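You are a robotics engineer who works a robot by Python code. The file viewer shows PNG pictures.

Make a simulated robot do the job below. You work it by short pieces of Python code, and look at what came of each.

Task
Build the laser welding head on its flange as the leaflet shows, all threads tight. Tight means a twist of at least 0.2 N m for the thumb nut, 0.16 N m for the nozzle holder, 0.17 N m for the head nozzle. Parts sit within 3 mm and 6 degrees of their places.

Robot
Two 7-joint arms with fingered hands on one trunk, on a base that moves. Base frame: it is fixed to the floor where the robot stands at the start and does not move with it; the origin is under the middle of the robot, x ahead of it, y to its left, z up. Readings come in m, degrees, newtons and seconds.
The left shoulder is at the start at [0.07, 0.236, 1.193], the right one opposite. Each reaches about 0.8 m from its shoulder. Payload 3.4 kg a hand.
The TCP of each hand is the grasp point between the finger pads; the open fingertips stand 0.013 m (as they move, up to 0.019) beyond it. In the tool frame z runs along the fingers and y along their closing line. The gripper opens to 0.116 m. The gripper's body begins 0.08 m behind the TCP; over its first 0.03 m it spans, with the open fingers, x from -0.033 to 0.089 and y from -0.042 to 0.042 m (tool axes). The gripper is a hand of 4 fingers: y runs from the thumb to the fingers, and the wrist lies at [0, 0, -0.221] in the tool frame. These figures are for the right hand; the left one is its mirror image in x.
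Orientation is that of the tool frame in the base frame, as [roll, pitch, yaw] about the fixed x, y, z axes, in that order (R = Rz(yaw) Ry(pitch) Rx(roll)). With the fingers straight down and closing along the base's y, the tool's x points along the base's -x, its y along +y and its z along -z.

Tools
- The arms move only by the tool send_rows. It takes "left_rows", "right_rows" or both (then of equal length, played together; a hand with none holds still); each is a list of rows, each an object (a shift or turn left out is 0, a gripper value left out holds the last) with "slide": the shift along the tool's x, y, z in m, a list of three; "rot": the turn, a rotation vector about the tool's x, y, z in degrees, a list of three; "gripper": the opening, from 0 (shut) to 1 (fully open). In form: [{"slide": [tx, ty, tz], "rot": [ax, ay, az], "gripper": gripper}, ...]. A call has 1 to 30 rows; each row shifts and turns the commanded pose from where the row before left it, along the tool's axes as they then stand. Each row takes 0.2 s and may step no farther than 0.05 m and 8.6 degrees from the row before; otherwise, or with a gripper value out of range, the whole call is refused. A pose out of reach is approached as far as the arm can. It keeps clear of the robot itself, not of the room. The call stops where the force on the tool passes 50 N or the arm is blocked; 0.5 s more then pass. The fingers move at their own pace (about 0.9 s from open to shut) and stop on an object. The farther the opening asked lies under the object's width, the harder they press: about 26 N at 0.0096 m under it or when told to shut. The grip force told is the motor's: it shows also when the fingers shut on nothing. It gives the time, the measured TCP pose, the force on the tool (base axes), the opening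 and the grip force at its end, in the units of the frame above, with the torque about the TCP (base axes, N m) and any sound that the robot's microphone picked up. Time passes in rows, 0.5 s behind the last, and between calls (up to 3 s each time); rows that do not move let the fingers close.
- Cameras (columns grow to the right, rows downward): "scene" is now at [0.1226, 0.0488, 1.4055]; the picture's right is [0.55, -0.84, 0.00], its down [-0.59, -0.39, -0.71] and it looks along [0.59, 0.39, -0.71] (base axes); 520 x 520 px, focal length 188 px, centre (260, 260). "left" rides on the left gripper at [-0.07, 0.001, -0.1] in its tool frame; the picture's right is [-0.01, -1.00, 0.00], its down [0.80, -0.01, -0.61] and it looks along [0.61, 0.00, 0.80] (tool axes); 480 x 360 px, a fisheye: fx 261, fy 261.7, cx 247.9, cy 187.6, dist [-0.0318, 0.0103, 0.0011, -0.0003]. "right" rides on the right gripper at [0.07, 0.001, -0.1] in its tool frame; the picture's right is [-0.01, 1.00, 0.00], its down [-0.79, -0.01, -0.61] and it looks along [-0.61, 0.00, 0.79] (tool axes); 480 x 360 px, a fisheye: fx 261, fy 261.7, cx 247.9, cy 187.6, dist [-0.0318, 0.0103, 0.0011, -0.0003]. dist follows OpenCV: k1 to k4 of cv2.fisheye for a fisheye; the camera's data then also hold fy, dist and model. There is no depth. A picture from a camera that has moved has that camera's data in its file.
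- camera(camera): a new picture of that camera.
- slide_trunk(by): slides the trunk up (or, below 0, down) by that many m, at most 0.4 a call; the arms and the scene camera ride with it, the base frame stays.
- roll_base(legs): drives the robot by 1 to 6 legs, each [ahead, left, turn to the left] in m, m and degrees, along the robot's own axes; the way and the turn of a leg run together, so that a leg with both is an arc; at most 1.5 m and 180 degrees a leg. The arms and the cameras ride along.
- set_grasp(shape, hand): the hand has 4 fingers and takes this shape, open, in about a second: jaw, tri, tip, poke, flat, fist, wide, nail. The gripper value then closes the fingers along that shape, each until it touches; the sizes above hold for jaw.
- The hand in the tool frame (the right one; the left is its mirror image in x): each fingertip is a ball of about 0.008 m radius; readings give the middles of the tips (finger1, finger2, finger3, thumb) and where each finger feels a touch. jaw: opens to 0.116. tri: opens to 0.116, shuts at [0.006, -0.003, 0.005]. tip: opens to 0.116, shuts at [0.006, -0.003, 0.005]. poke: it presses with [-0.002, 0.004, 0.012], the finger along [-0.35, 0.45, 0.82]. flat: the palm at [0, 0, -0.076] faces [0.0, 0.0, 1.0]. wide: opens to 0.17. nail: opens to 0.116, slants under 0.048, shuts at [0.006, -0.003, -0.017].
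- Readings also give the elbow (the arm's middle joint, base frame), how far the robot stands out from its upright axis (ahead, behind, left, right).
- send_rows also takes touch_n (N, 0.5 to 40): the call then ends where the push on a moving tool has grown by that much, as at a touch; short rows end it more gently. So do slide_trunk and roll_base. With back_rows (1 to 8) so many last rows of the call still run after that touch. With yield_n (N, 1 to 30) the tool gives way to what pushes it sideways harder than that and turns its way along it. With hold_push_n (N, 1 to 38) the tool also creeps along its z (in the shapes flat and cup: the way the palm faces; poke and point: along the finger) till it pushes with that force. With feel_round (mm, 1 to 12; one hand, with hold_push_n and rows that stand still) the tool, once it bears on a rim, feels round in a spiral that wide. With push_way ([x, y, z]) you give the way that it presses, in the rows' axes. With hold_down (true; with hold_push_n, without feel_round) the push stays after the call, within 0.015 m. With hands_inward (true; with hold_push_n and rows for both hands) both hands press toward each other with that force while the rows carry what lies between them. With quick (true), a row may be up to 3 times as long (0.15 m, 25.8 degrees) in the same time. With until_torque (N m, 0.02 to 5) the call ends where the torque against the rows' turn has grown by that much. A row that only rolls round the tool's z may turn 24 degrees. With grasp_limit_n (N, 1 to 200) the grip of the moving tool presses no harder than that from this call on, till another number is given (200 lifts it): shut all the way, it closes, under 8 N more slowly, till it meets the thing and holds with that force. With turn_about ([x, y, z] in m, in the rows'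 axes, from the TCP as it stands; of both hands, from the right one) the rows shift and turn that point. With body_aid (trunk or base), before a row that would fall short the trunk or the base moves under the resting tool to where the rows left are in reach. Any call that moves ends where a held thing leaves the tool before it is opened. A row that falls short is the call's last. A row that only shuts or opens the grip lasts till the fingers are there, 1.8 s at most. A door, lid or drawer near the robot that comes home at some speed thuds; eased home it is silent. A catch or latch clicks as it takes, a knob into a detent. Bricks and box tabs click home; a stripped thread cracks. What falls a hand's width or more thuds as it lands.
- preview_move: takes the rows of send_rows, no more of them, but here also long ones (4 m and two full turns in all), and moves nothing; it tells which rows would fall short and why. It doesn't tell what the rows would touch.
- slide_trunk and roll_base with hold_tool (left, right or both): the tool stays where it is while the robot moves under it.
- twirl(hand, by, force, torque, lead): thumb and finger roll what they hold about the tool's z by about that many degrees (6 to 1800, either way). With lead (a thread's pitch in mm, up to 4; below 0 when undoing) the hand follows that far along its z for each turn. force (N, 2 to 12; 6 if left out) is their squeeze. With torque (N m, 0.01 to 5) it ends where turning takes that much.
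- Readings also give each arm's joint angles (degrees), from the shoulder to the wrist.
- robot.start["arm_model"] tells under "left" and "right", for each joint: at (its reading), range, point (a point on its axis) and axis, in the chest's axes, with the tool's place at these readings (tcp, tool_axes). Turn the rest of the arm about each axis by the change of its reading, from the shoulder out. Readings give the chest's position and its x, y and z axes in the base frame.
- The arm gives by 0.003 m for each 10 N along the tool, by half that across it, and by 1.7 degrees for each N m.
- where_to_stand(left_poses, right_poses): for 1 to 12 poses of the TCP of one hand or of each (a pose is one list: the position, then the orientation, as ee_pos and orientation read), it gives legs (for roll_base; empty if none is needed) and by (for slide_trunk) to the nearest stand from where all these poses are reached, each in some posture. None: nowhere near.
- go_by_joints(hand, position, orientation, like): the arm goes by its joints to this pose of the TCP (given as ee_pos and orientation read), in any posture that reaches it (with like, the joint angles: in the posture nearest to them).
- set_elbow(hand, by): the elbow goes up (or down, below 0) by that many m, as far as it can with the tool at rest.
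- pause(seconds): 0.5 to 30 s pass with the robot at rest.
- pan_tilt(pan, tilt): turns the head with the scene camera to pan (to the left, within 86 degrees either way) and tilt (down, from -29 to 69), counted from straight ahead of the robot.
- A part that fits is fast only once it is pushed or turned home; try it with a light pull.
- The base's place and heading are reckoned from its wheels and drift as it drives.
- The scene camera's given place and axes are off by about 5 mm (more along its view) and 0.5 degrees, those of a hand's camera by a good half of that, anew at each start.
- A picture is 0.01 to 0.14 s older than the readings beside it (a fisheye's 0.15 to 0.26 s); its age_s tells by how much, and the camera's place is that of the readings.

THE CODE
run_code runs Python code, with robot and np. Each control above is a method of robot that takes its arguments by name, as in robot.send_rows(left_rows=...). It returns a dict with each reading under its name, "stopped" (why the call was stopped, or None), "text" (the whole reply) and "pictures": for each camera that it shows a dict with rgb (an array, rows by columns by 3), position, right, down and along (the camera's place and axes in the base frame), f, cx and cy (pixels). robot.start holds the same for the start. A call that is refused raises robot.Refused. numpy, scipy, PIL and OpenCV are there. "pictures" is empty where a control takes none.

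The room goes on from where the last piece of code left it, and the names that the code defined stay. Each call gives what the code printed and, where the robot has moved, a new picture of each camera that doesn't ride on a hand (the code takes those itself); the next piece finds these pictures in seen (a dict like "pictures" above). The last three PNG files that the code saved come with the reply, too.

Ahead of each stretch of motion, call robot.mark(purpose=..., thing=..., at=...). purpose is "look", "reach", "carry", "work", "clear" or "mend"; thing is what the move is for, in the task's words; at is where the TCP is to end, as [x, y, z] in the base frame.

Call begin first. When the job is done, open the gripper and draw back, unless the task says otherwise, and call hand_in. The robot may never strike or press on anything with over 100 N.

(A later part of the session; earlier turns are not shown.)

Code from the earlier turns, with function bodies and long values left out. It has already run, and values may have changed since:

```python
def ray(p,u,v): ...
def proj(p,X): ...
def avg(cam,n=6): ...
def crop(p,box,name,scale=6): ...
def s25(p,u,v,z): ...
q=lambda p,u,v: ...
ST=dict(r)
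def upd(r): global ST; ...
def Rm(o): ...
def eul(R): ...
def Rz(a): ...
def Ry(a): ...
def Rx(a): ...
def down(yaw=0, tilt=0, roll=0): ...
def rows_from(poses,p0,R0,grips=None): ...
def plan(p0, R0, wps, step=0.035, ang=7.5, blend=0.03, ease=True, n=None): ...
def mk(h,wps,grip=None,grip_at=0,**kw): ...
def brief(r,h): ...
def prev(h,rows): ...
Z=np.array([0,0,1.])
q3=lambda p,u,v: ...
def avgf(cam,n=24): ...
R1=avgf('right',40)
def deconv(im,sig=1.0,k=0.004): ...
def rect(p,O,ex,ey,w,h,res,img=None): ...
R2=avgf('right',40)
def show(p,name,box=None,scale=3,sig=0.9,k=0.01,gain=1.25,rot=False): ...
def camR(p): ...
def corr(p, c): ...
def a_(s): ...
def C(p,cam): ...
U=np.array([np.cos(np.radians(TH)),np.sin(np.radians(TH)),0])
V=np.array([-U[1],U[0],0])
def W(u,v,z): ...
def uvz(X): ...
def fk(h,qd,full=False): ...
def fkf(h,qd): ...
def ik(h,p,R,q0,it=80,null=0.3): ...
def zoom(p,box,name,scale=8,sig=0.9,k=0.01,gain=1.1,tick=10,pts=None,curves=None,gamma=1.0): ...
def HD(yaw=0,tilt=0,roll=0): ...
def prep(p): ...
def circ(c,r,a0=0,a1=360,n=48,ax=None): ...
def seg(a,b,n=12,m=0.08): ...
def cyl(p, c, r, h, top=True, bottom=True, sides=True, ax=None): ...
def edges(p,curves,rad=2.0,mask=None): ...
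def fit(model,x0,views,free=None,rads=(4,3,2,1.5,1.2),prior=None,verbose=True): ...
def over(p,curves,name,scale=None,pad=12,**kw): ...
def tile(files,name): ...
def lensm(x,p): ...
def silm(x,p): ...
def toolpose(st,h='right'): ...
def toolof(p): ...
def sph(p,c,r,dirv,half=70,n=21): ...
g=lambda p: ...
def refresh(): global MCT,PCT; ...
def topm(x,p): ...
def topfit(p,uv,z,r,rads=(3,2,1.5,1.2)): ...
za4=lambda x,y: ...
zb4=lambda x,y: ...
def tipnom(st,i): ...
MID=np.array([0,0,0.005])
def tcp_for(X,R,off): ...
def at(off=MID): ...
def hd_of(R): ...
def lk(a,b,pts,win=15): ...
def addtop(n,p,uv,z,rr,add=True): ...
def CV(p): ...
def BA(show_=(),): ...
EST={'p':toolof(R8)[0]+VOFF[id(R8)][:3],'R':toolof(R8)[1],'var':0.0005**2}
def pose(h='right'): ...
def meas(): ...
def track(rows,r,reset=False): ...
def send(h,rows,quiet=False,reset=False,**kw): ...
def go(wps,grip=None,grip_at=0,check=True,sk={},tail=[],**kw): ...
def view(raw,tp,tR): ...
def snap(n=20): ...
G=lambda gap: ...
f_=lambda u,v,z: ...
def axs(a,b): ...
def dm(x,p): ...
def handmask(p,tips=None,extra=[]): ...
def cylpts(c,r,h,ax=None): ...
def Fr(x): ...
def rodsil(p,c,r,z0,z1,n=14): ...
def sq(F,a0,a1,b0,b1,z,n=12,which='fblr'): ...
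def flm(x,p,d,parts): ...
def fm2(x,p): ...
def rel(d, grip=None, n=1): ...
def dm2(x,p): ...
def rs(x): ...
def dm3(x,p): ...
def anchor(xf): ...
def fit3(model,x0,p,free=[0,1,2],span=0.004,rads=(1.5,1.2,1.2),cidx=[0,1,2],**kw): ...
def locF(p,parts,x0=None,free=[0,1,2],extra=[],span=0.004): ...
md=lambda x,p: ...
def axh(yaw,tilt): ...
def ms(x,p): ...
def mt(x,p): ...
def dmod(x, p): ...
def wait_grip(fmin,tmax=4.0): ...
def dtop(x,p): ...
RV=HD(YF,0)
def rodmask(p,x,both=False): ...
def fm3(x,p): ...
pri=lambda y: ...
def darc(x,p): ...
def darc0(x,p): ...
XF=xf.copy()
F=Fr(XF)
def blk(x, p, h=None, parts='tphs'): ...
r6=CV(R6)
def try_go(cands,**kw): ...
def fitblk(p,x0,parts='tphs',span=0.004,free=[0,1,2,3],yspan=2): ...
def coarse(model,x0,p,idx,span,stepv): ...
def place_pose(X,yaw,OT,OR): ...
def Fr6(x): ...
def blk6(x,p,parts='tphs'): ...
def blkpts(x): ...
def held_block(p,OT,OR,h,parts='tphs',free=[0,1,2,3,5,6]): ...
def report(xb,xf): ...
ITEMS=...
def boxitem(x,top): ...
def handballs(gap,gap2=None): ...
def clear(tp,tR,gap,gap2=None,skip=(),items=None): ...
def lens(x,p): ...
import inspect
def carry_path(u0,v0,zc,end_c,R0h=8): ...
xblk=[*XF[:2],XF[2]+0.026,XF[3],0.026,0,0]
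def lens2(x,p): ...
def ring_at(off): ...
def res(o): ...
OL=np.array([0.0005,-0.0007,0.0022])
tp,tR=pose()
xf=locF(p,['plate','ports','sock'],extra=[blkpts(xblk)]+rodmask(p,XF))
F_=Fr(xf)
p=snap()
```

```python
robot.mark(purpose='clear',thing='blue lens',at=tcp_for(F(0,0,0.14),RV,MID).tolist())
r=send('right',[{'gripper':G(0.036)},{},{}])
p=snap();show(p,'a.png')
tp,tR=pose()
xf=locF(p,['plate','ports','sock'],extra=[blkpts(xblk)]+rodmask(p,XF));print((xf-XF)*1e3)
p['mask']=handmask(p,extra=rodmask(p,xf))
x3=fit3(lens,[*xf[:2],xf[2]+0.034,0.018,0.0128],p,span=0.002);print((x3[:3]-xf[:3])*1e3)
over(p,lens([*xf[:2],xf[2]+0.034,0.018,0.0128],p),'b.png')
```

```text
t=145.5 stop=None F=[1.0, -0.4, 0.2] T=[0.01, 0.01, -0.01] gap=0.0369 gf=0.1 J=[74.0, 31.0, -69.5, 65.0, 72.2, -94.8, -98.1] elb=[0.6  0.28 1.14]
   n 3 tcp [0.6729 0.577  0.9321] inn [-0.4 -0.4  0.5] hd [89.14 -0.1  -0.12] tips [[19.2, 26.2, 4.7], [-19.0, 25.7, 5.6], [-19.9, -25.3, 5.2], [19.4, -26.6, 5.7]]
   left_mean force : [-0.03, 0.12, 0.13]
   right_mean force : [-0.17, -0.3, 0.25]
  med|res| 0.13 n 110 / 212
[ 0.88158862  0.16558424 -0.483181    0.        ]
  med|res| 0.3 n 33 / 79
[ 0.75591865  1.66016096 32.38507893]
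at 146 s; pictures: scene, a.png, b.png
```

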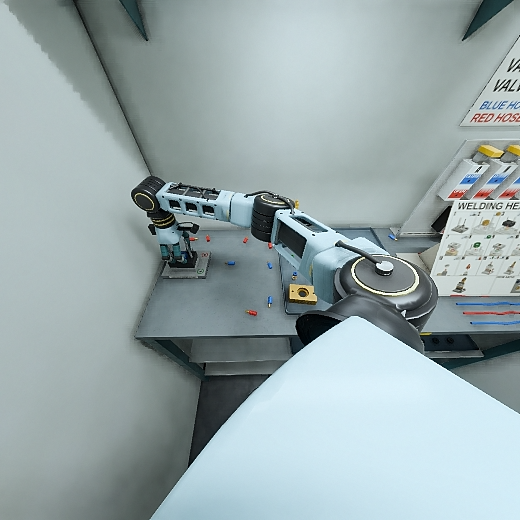

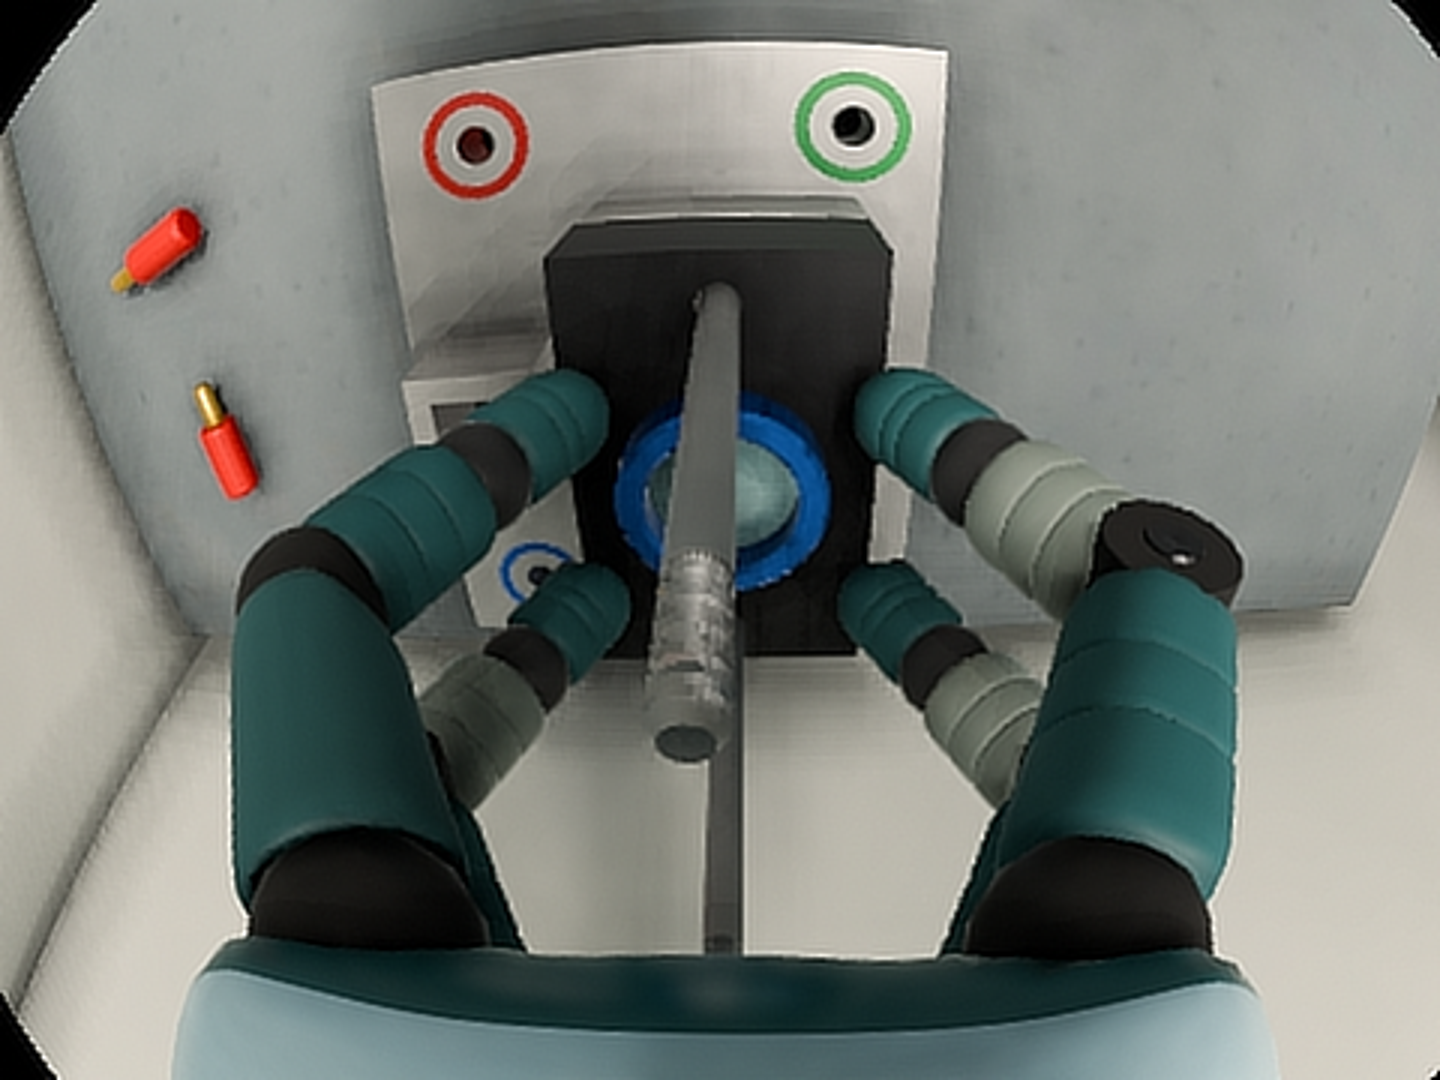

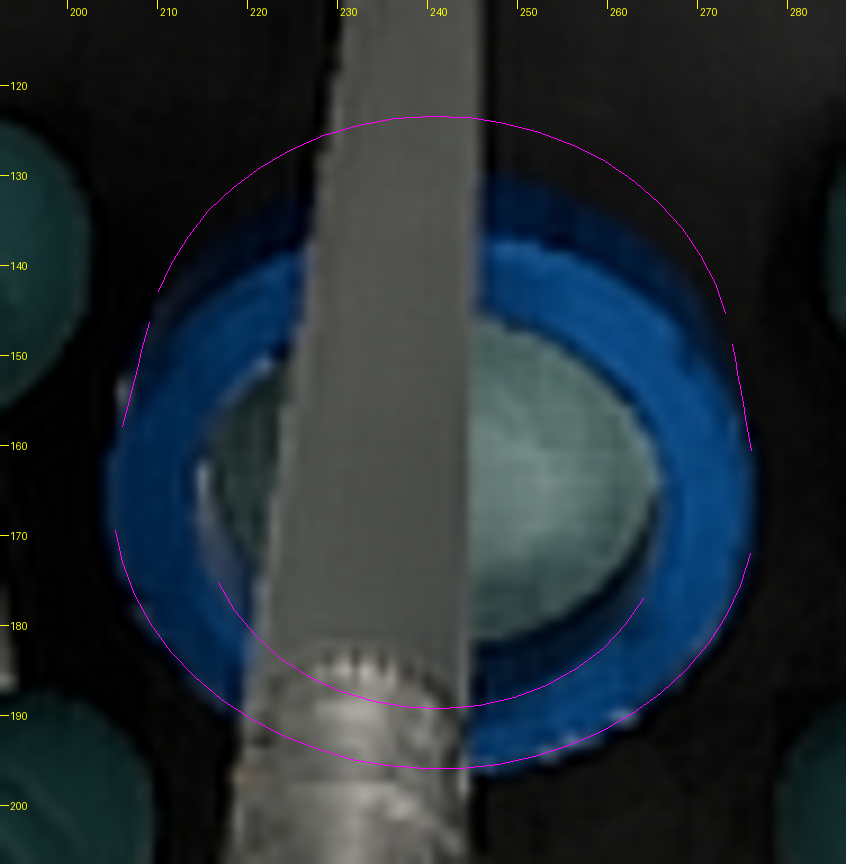

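```python
anchor(xf)
print([ (j['range']) for j in robot.start['arm_model']['right']['joints']] if 'joints' in robot.start['arm_model']['right'] else robot.start['arm_model']['right'])
s=avgf('scene',10);zoom(s,(270,190,400,320),'a.png',scale=7)
```

```text
anchor shift mm [-0.88 -0.17  0.48]
{'at': [128.88, -2.92, -74.15, 65.47, 123.12, -115.14, -8.4], 'range': [[-66.0, 170.0], [-23.0, 147.0], [-147.0, 147.0], [2.0, 144.0], [-164.0, 164.0], [-115.0, 115.0], [-172.0, 172.0]], 'point': [[0.068, -0.1714, -0.0001], [0.068, -0.2383, -0.0002], [0.1317, -0.2342, 0.0513], [0.2743, -0.1971, 0.1769], [0.3098, -0.1204, 0.2326], [0.3369, 0.0642, 0.3208], [0.337, 0.0644, 0.2658]], 'axis': [[0.0, -1.0, -0.0018], [0.6291, 0.0014, -0.7774], [0.7763, 0.0498, 0.6283], [-0.5943, -0.2741, 0.7561], [0.1313, 0.8944, 0.4275], [0.9893, -0.1461, 0.0019], [0.0023, 0.0027, -1.0]], 'slides': [False, False, False, False, False, False, False], 'tcp': [0.3374, 0.0648, 0.0994], 'tool_axes': [[-1.0, 0.0, -0.0023], [0.0, 1.0, 0.0027], [0.0023, 0.0027, -1.0]]}
at 146 s; pictures: a.png
```

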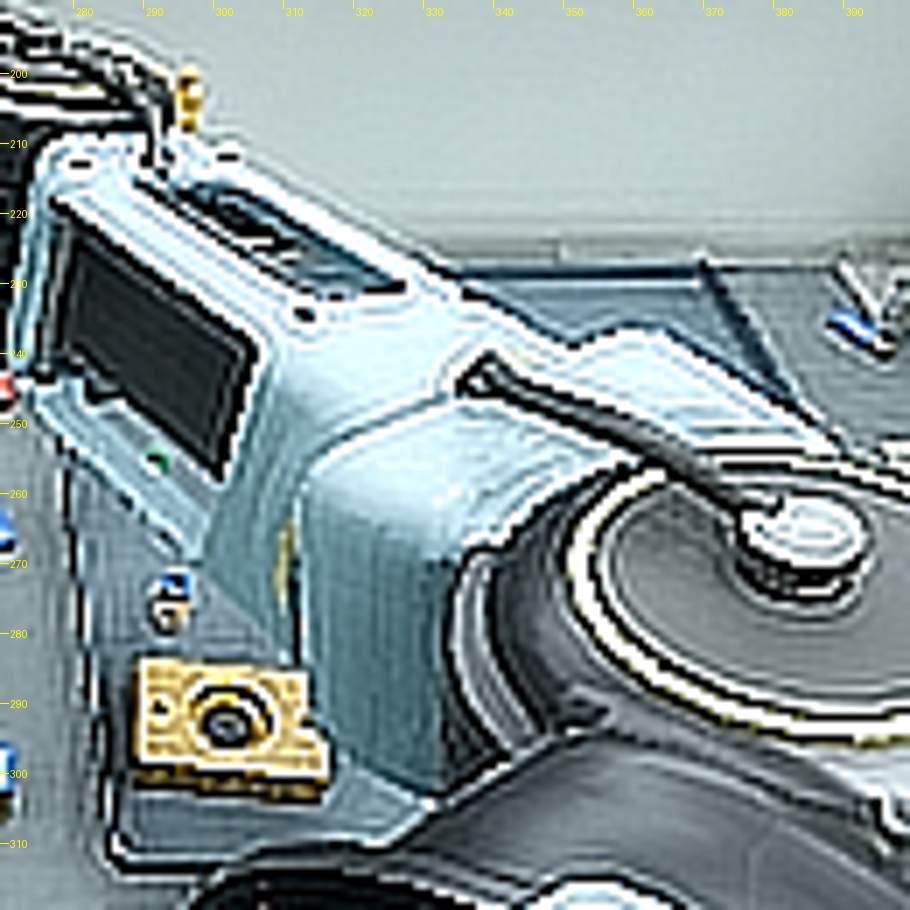

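```python
def inchest(p,R,dz=0,db=(0,0,0)):
    c=np.array(ST['chest position'])+Z*dz+db[0]*U+db[1]*V;A=Rz(db[2])@np.array(ST['chest axes']).T
    return A.T@(p-c),A.T@R
def marg(p,R,dz=0,db=(0,0,0),q0=None):
    q,e,m,pts=ik('right',*inchest(p,R,dz,db),ST['right_joint angles'] if q0 is None else q0)
    return round(m) if e<0.002 else -round(e*1e3),q.round()
tests={'gold':(W(0.563,0.176,0.878),HD(87)),'goldH':(W(0.563,0.176,0.95),HD(87)),'white':(W(0.63,0.012,0.878),HD(80)),'whiteH':(W(0.63,0.012,0.95),HD(80)),'plate':(W(0.5437,-0.099,0.868),HD(109)),'plateH':(W(0.5437,-0.099,0.95),HD(109)),'plateR':(W(0.5437,-0.099,0.868),HD(-71)),'wash':(W(0.56,0.05,0.865),HD(60)),'green':(W(0.7275,-0.148,0.873),HD(20)),
 'fl':(F(0,0,0.03),RV),'flH':(F(0,0,0.18),RV),'rodL':(F(0,0.033,0.11),HD(90)),'sock':(F(0.052,0,0.1),HD(90)),'blueport':(F(0.052,0.05,0.0),HD(90,15))}
for n,(a,b) in tests.items():
    print(n,[marg(a,b,dz)[0] for dz in (0,0.05,0.1,0.15,0.2)],marg(a,b,0.1)[1])
print(type(R1),R1.keys() if hasattr(R1,'keys') else None)
show(R1,'a.png');show(R2,'b.png');show(r6,'c.png')
```

```text
gold [-9, 5, 12, 20, 30] [ 11. 106. -69. 132.  56. -39. -79.]
goldH [-43, -25, 2, 8, 16] [ 25. 120. -72. 142.  71. -43. -91.]
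white [10, 20, 30, 40, 42] [  29.  117.  -98.  111.   99.  -22. -134.]
whiteH [1, 7, 15, 25, 36] [  44.  132.  -99.  120.   99.  -38. -139.]
plate [-82, -78, 32, 34, 33] [  10.  115. -111.  108.   54.   12. -121.]
plateH [-138, -97, -78, -80, 35] [  62.  147. -119.  118.   96.  -43. -172.]
plateR [1, 10, 17, 44, 49] [  49.  127. -130.  108.  115.  -15.  -18.]
wash [6, 12, 19, 27, 37] [  4. 115. -85. 125.  41. -13. -48.]
green [21, 23, 19, -9, 24] [ 120.  128. -128.   59.   81.  -69. -120.]
fl [29, 32, 36, 40, 22] [  69.   27.  -80.   54.   75.  -79. -102.]
flH [18, 22, 25, 29, 32] [ 90.  33. -90.  65.  90. -90. -97.]
rodL [22, 26, 30, 33, 30] [  80.   22.  -84.   49.   81.  -85. -103.]
sock [23, 26, 30, 34, 10] [  78.   26.  -81.   44.   80.  -85. -112.]
blueport [42, 37, 18, -21, -48] [  66.   13.  -63.   20.   71.  -63. -127.]
<class 'dict'> dict_keys(['position', 'right', 'down', 'along', 'f', 'cx', 'cy', 'fy', 'dist', 'model', 'age_s', 'rgb', 'f32'])
at 146 s; pictures: a.png, b.png, c.png
```

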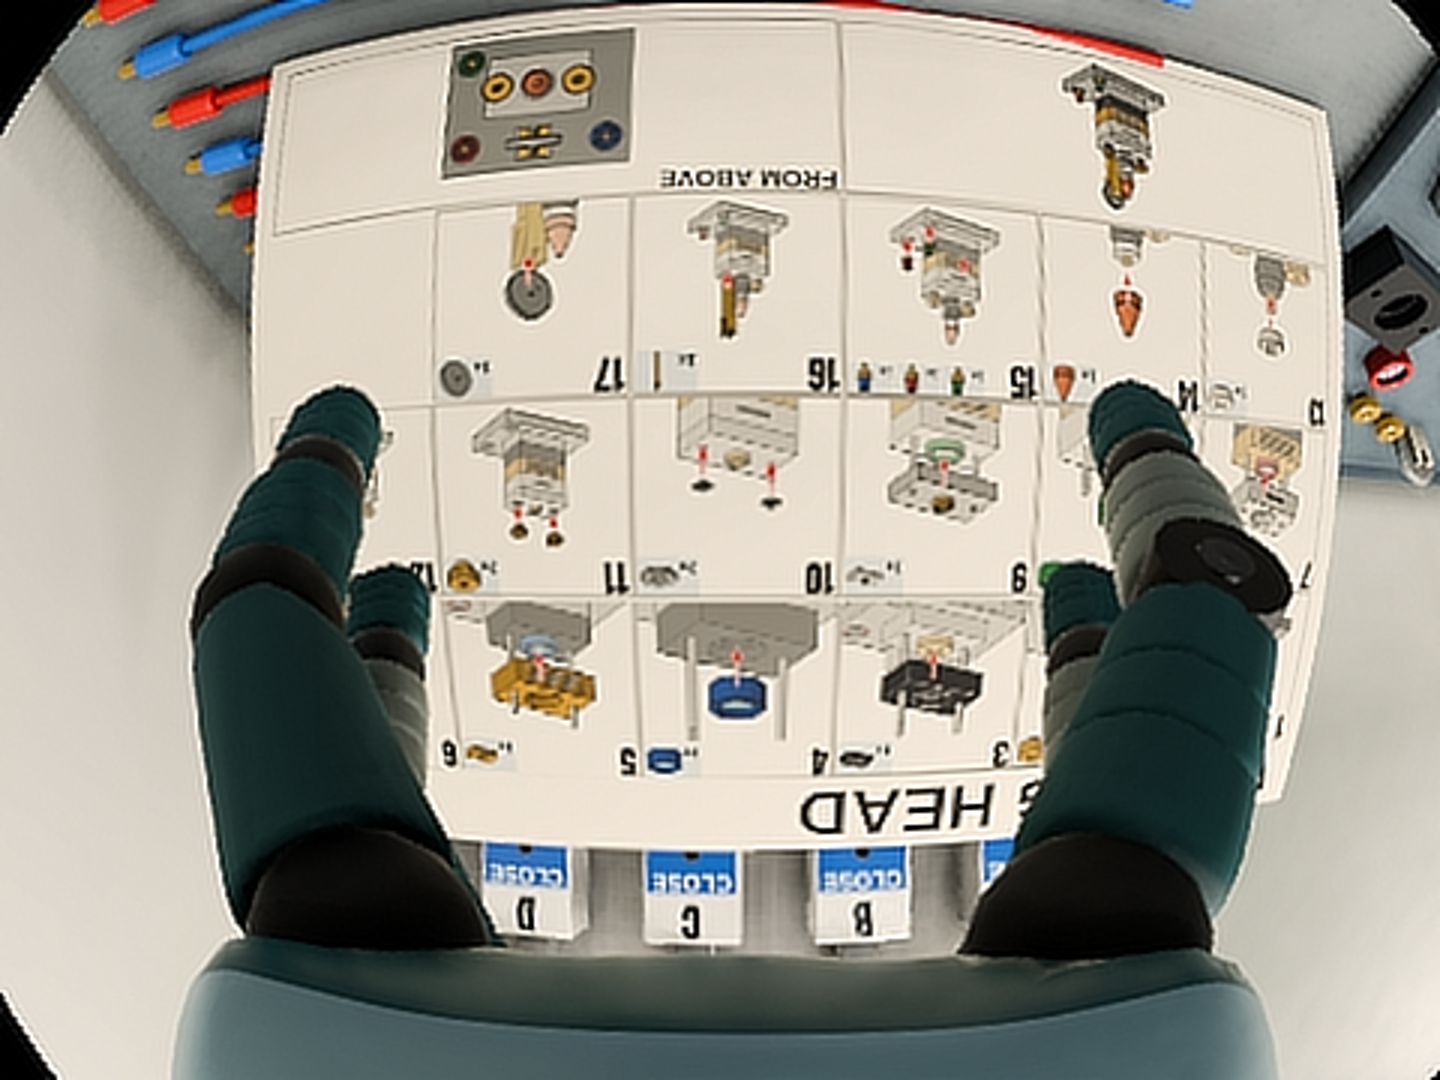

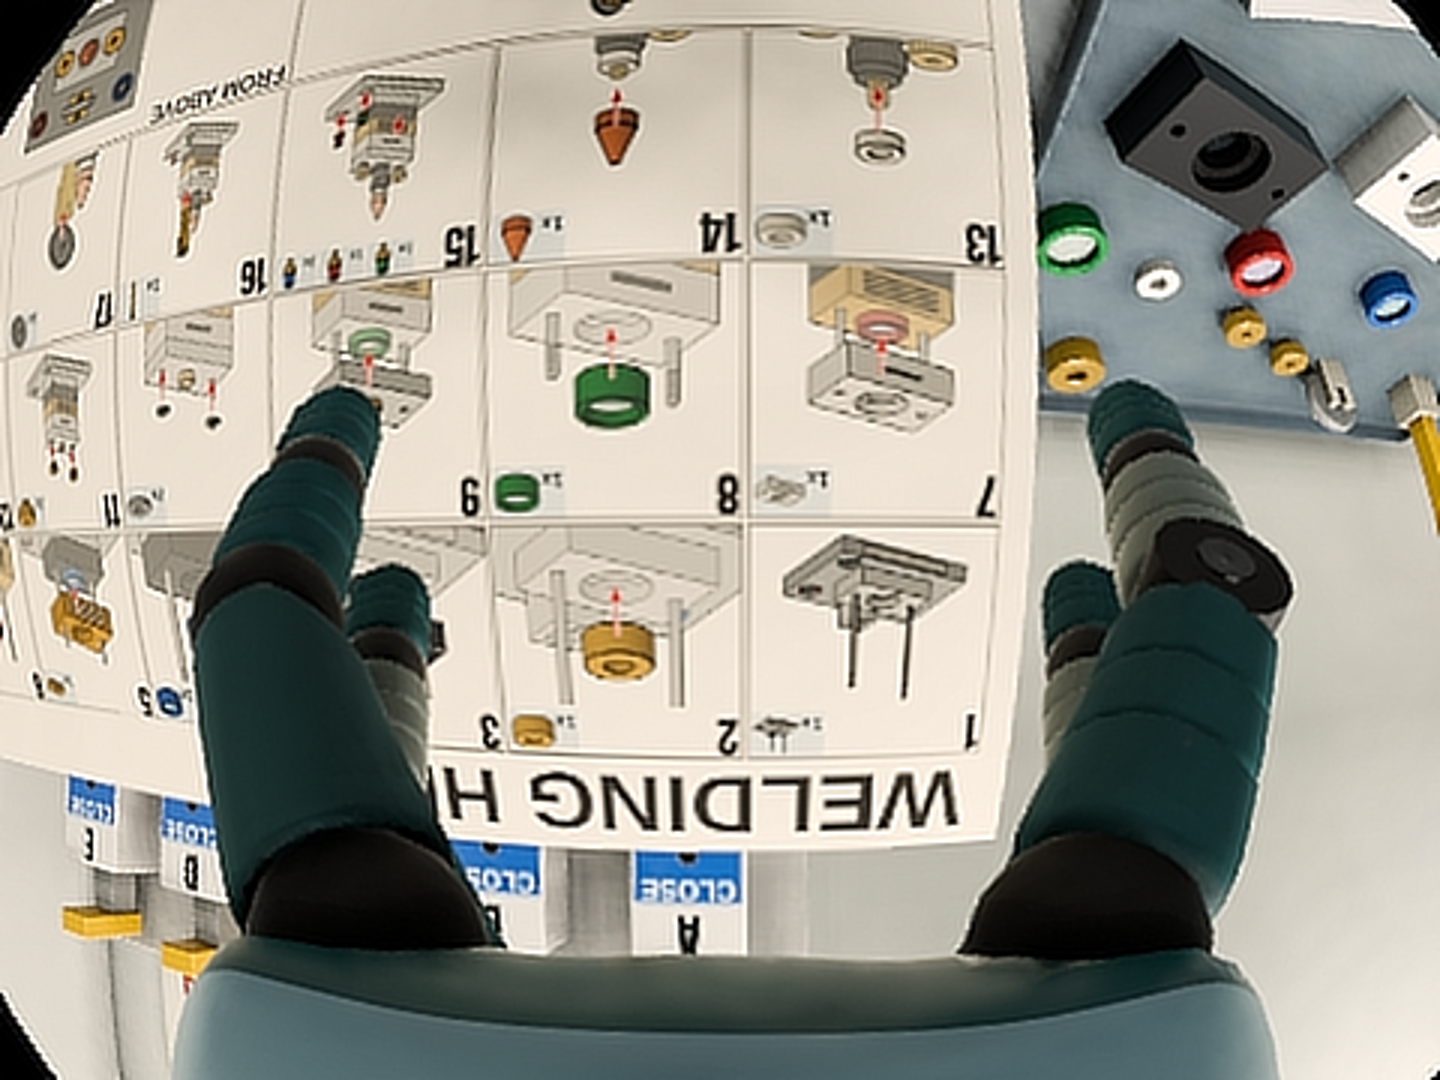

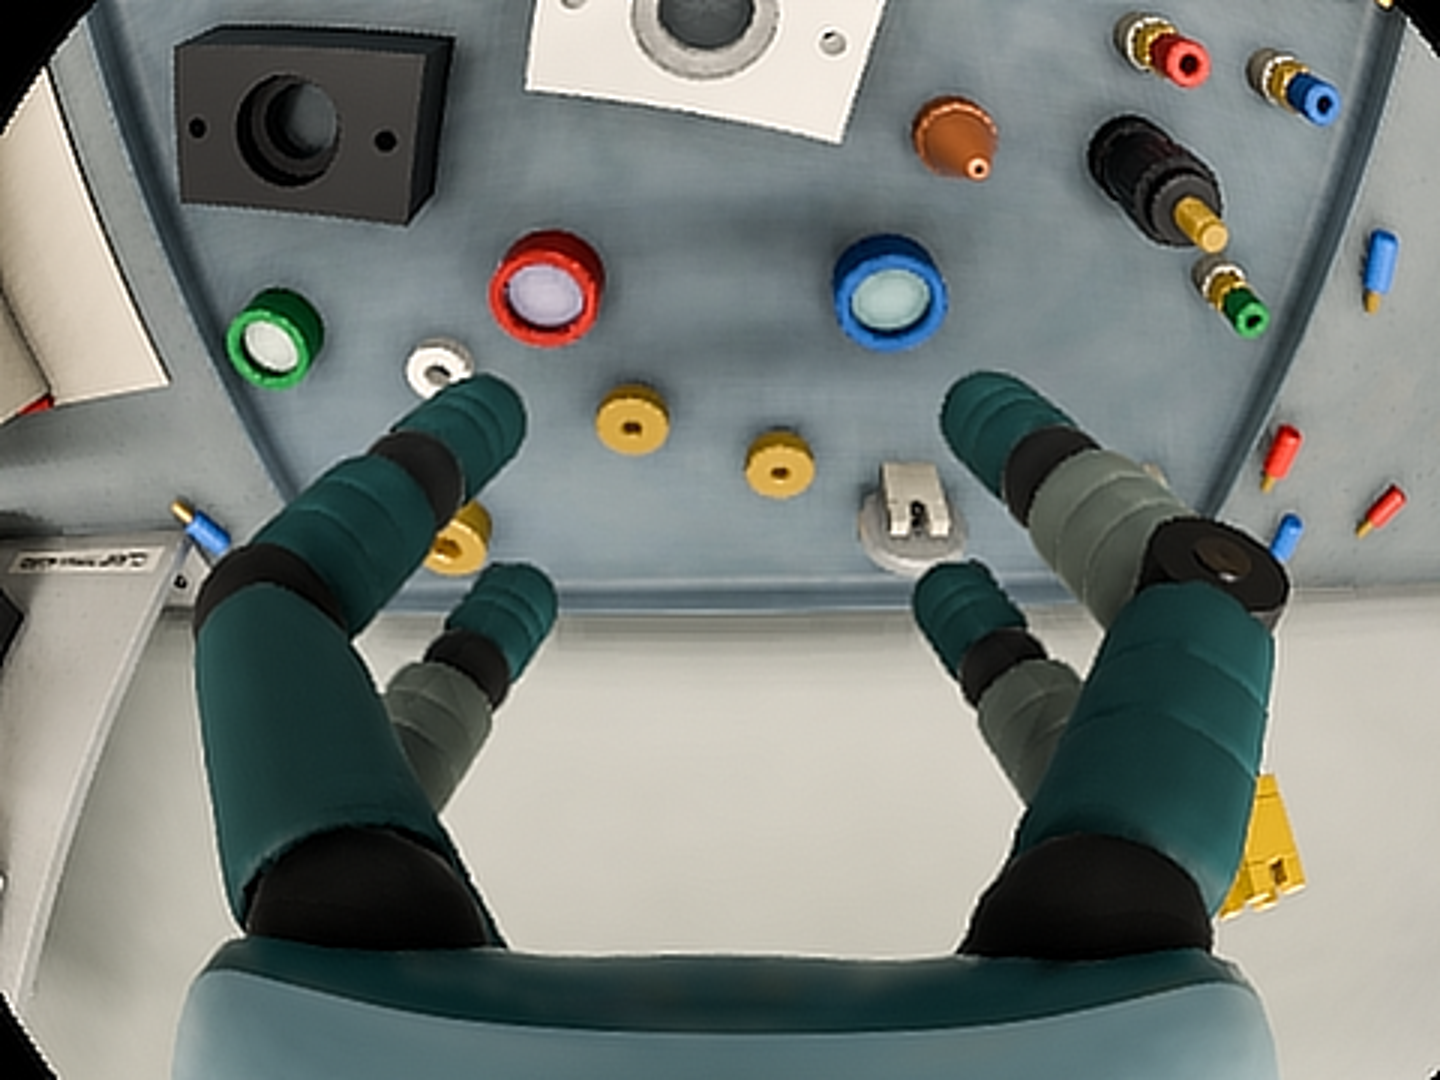

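```python
s0=robot.start['pictures']['scene']
from PIL import Image
Image.fromarray(s0['rgb']).resize((1040,1040),Image.LANCZOS).save('a.png')
s=seen['scene'];Image.fromarray(s['rgb']).resize((1040,1040),Image.LANCZOS).save('b.png')
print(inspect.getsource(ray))
def onu(p,px,u):
    d=ray(p,px);o=p['position'];t=(u-uvz(o)[0])/(d@U);return uvz(o+t*d)
for px in [(146,40),(463,38),(115,0),(138,0),(485,0),(512,0)]: print(px,onu(s,px,0.888))
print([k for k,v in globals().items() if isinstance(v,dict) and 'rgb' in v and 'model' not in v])
```

```text
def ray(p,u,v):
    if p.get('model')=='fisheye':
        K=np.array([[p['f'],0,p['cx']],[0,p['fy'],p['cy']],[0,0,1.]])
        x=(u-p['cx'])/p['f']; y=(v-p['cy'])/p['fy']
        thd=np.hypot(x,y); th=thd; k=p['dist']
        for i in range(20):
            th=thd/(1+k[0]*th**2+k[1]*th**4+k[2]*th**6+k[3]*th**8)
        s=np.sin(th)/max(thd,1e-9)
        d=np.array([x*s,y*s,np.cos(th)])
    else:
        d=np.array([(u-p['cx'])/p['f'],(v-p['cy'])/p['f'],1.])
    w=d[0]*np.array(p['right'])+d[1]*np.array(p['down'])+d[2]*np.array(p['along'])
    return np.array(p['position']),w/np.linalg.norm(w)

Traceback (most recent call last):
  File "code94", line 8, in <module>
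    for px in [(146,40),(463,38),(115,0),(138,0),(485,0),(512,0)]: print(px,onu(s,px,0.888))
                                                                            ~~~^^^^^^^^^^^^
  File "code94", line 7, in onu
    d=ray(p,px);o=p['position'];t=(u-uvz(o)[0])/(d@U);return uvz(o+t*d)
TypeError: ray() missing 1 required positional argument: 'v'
at 146 s; pictures: a.png, b.png
```

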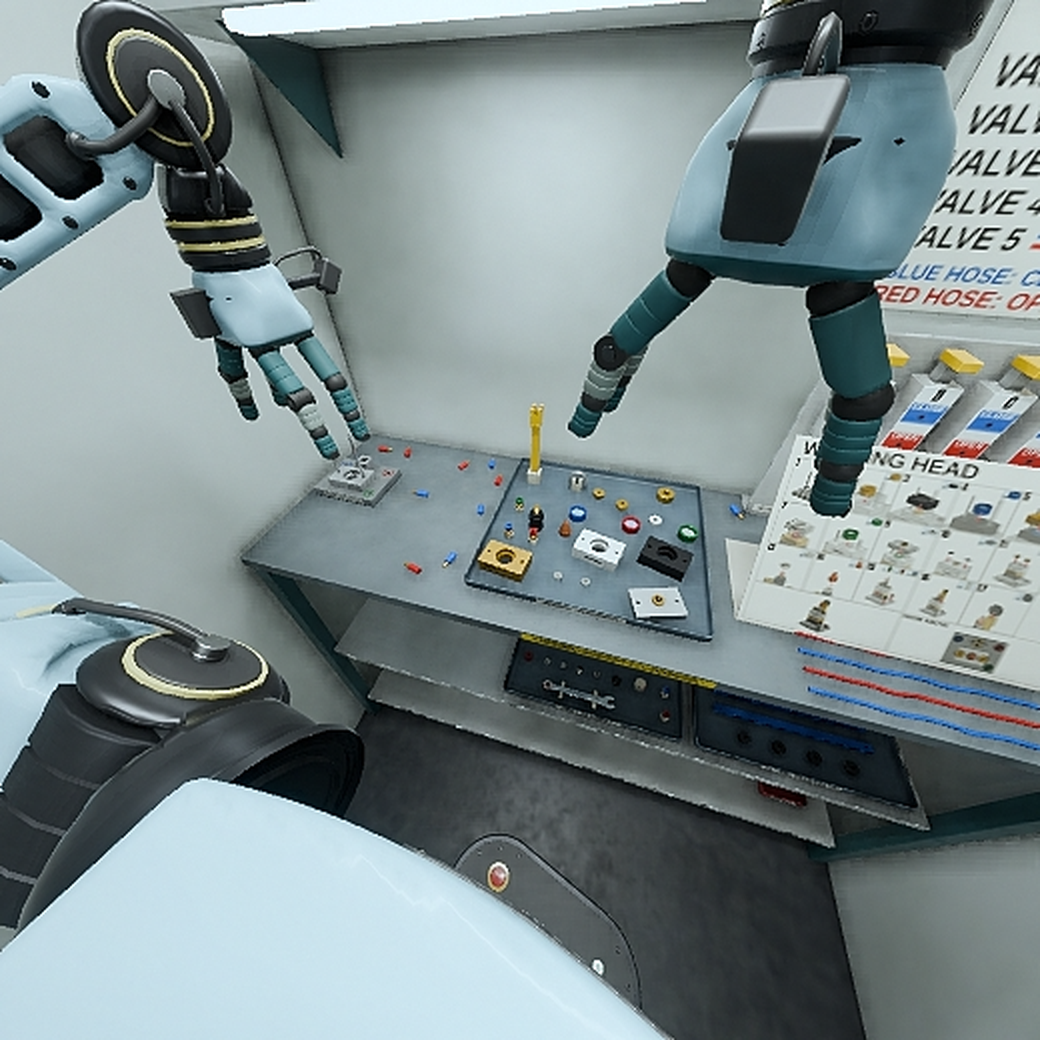

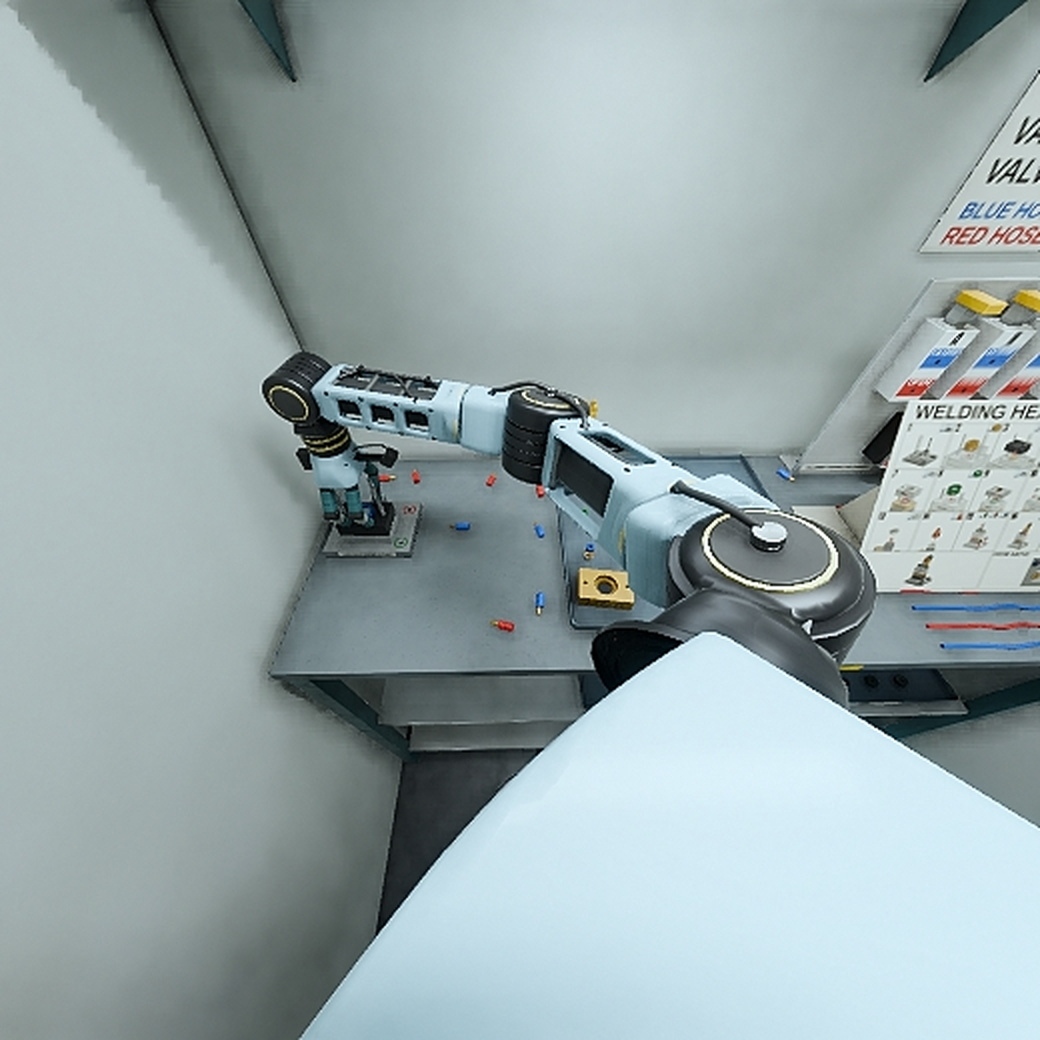

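```python
def onk(p,px,k,val):
    o,d=ray(p,*px);t=(val-uvz(o)[k])/uvz(d)[k];return uvz(o+t*d)
for px in [(146,40),(463,38)]: print(px,onk(s,px,0,0.888))
print(onk(s0,(171,78),0,0.888),onk(s0,(161,26),0,0.888))
vb=onk(s0,(171,78),0,0.888)[1]
print(onk(s0,(109,13),1,vb),onk(s0,(112,16),1,vb))
```

```text
(146, 40) [0.888      0.56697478 1.39398486]
(463, 38) [ 0.888      -0.14080453  1.39776067]
[0.888      0.5533746  1.39304521] [0.888      0.54497791 1.50310755]
[0.71281928 0.5533746  1.5036757 ] [0.71890311 0.5533746  1.50016151]
at 146 s; pictures: none, as the robot has not moved
```

```python
p_before=np.array(ST['right_ee_pos']);e0=EST['p'].copy()
robot.mark(purpose='clear',thing='blue lens',at=(e0+Z*0.14).tolist())
r=upd(robot.slide_trunk(by=0.14));print(r['text'][:1500])
EST['p']=e0+Z*0.14;EST['var']=0.0007**2
print((np.array(ST['right_ee_pos'])-EST['p'])*1e3)
p=snap();show(p,'a.png')
xf=locF(p,['plate','ports','sock'],extra=[blkpts(xblk)]+rodmask(p,XF));print((xf-XF)*1e3)
```

```text
time: 147.8
left_ee_pos: [-0.133, 0.5442, 0.5695]
left_orientation: [180.0, 20.1, -113.1]
left_force: [0.8, -0.2, 0.3]
left_wrist_torque: [0.02, 0.01, -0.02]
left_finger_gap: 0.0162
left_gripper_force: 0.0
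left_shape: jaw
left_fingertips: [[-0.0189, 0.0169, 0.005], [0.0193, 0.0162, 0.0055], [0.0203, -0.0168, 0.0049], [-0.0192, -0.0169, 0.0045]]
left_joint angles: [-20.9, 4.5, -3.6, 42.4, -141.3, 1.5, -123.0]
left_elbow: [-0.1906, 0.3888, 1.0712]
right_ee_pos: [0.4814, 0.7447, 1.0702]
right_orientation: [-179.8, 0.0, -74.4]
right_force: [0.2, -0.1, 0.9]
right_wrist_torque: [-0.01, -0.01, -0.01]
right_finger_gap: 0.0364
right_gripper_force: 0.1
right_shape: jaw
right_fingertips: [[0.0192, 0.0262, 0.0047], [-0.019, 0.0257, 0.0056], [-0.0199, -0.0253, 0.0052], [0.0194, -0.0266, 0.0057]]
right_joint angles: [74.0, 30.9, -69.5, 64.9, 72.2, -94.8, -98.2]
right_elbow: [0.4901, 0.4373, 1.2755]
trunk travel left (down, up): [-0.843, 0.097]
robot x, y, heading: [0.0421, 0.2892, 66.8]
stands out: [0.65, 0.263, 0.319, 0.427]
chest position: [0.0468, 0.2934, 1.3366]
chest axes: [[0.3936, 0.9193, -0.002], [-0.9193, 0.3936, 0.0001], [0.0009, 0.0018, 1.0]]
head pan, tilt: [-50.0, 50.0]
[ 0.93246642  0.76057502 -2.36961073]
  med|res| 0.14 n 186 / 212
[-0.42884682 -0.26636415  0.70217548  0.        ]
at 148 s; pictures: scene, a.png
```

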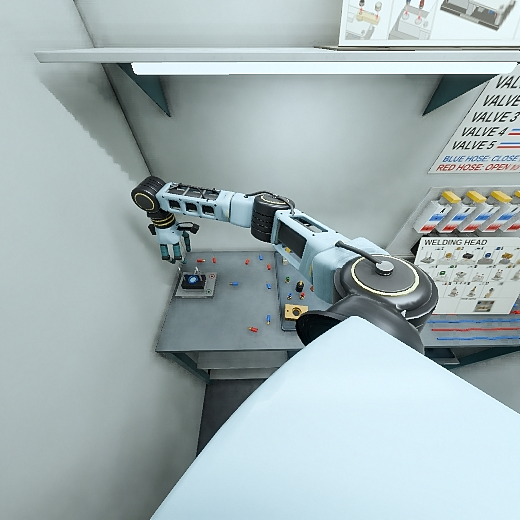

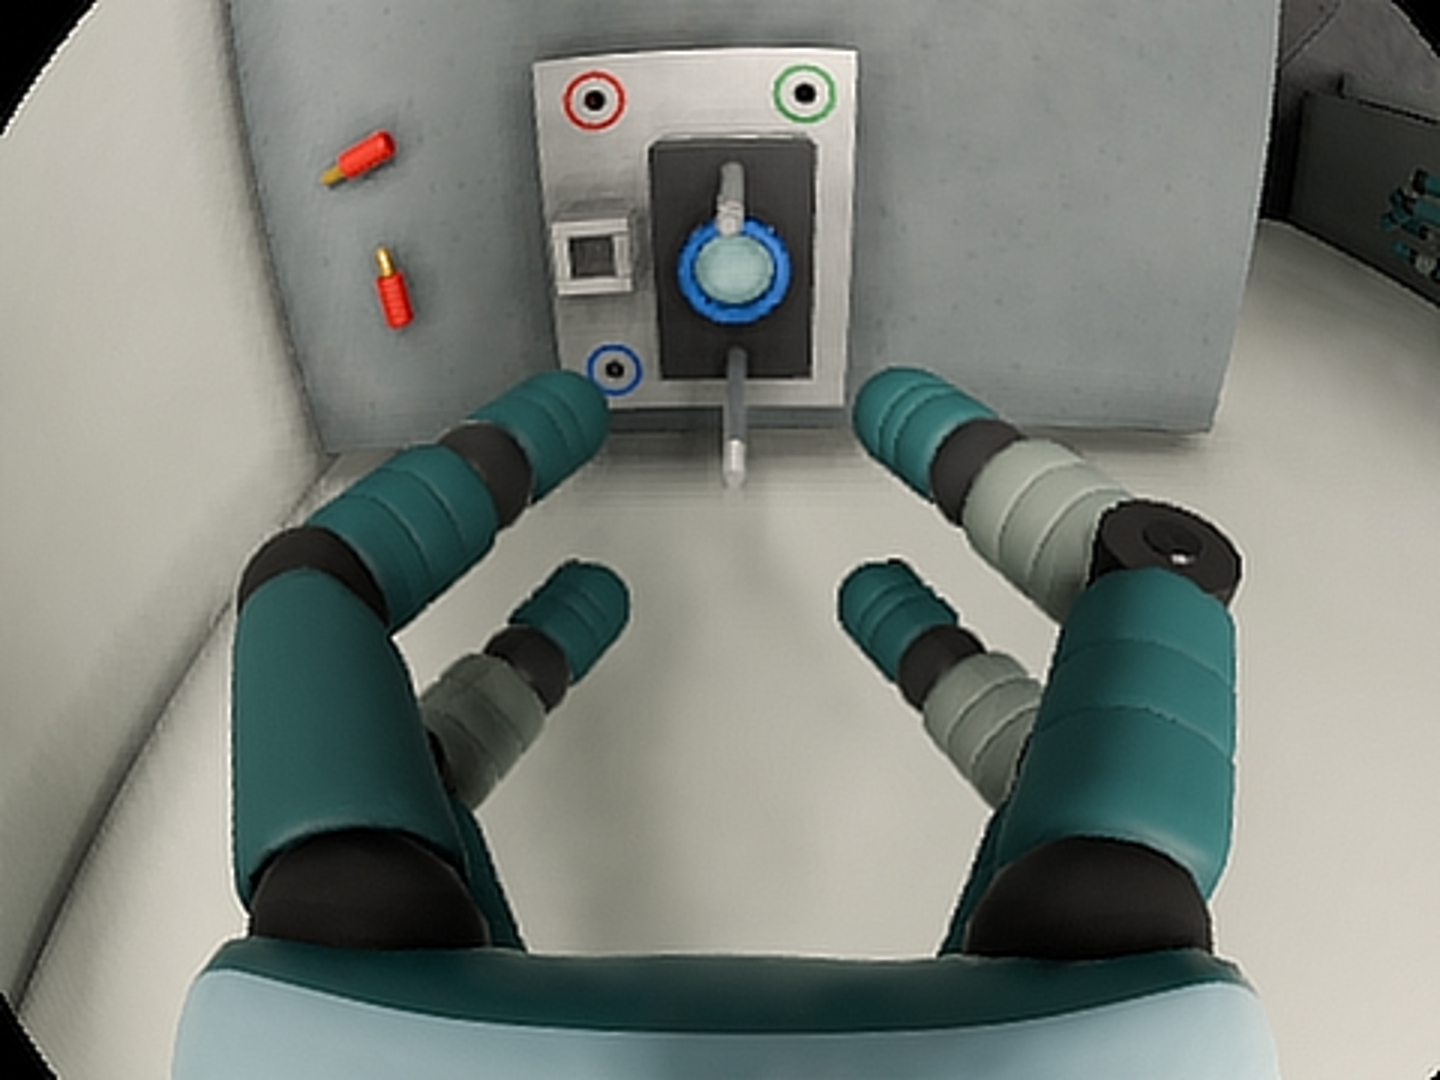

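```python
anchor(xf)
s=avgf('scene',12);zoom(s,(330,0,520,60),'a.png',scale=7)
ITEMS.pop('blue',None)
ITEMS['white']=boxitem([0.63,0.012,0.881,-10],0.881)
# re-measure rod top height from the close views
print(proj(p,F(0,0.033,0.108)),proj(p,F(0,-0.033,0.108)))
zoom(p,(220,45,270,175),'b.png',scale=8,curves=[circ(F(0,s_*0.033,0.108),0.002) for s_ in (-1,1)])
```

```text
anchor shift mm [ 0.43  0.27 -0.7 ]
[243.55100589 157.75600424] [241.75402123  74.07574692]
Traceback (most recent call last):
  File "code97", line 7, in <module>
    zoom(p,(220,45,270,175),'b.png',scale=8,curves=[circ(F(0,s_*0.033,0.108),0.002) for s_ in (-1,1)])
    ~~~~^^^^^^^^^^^^^^^^^^^^^^^^^^^^^^^^^^^^^^^^^^^^^^^^^^^^^^^^^^^^^^^^^^^^^^^^^^^^^^^^^^^^^^^^^^^^^^
  File "code18", line 18, in zoom
    for c in curves: dr.line([f(u,v) for u,v in c],fill=(255,0,255),width=1)
                                         ^^^
ValueError: too many values to unpack (expected 2)
at 148 s; pictures: a.png
```

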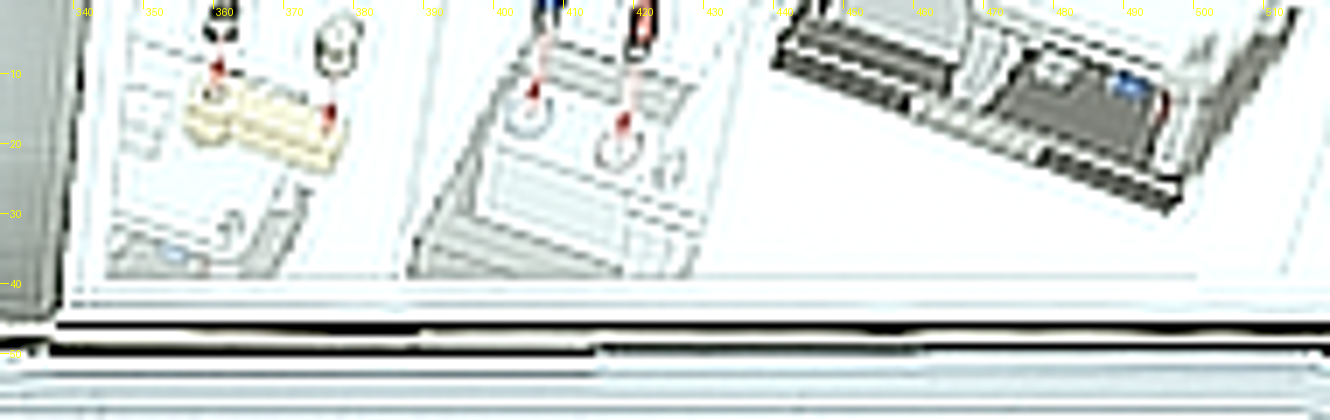

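```python
Rg=HD(87);tp=tcp_for(W(0.561,0.176,0.915),Rg,MID)
robot.mark(purpose='reach',thing='gold block',at=tcp_for(W(0.563,0.176,0.873),Rg,MID).tolist())
print(clear(tp,Rg,0.068))
r=try_go([[(W(0.62,0.40,1.03),HD(88)),(W(0.565,0.20,0.955),Rg),(tp,Rg)]],grip=G(0.068),grip_at=3,step=0.045)
p=snap();show(p,'a.png')
```

```text
[('fitB', np.float64(22.7)), ('fitR', np.float64(26.9))]
path 0 12
t=151.7 stop=None F=[-0.1, 0.0, 0.5] T=[-0.01, 0.04, 0.0] gap=0.068 gf=0.0 J=[34.6, 105.2, -88.9, 132.8, 57.2, -43.7, -84.7] elb=[ 0.55 -0.02  1.37]
   n 14 tcp [0.5615 0.1766 0.9204] inn [1.  1.1 0.7] hd [ 8.702e+01  3.000e-02 -2.000e-02] tips [[19.5, 41.9, 5.1], [-19.0, 42.0, 4.3], [-19.4, -42.4, 4.9], [19.4, -42.1, 5.5]]
   left_mean force : [0.06, 0.13, 0.02]
   right_mean force : [-0.05, 0.28, -0.26]
at 152 s; pictures: scene, a.png
```

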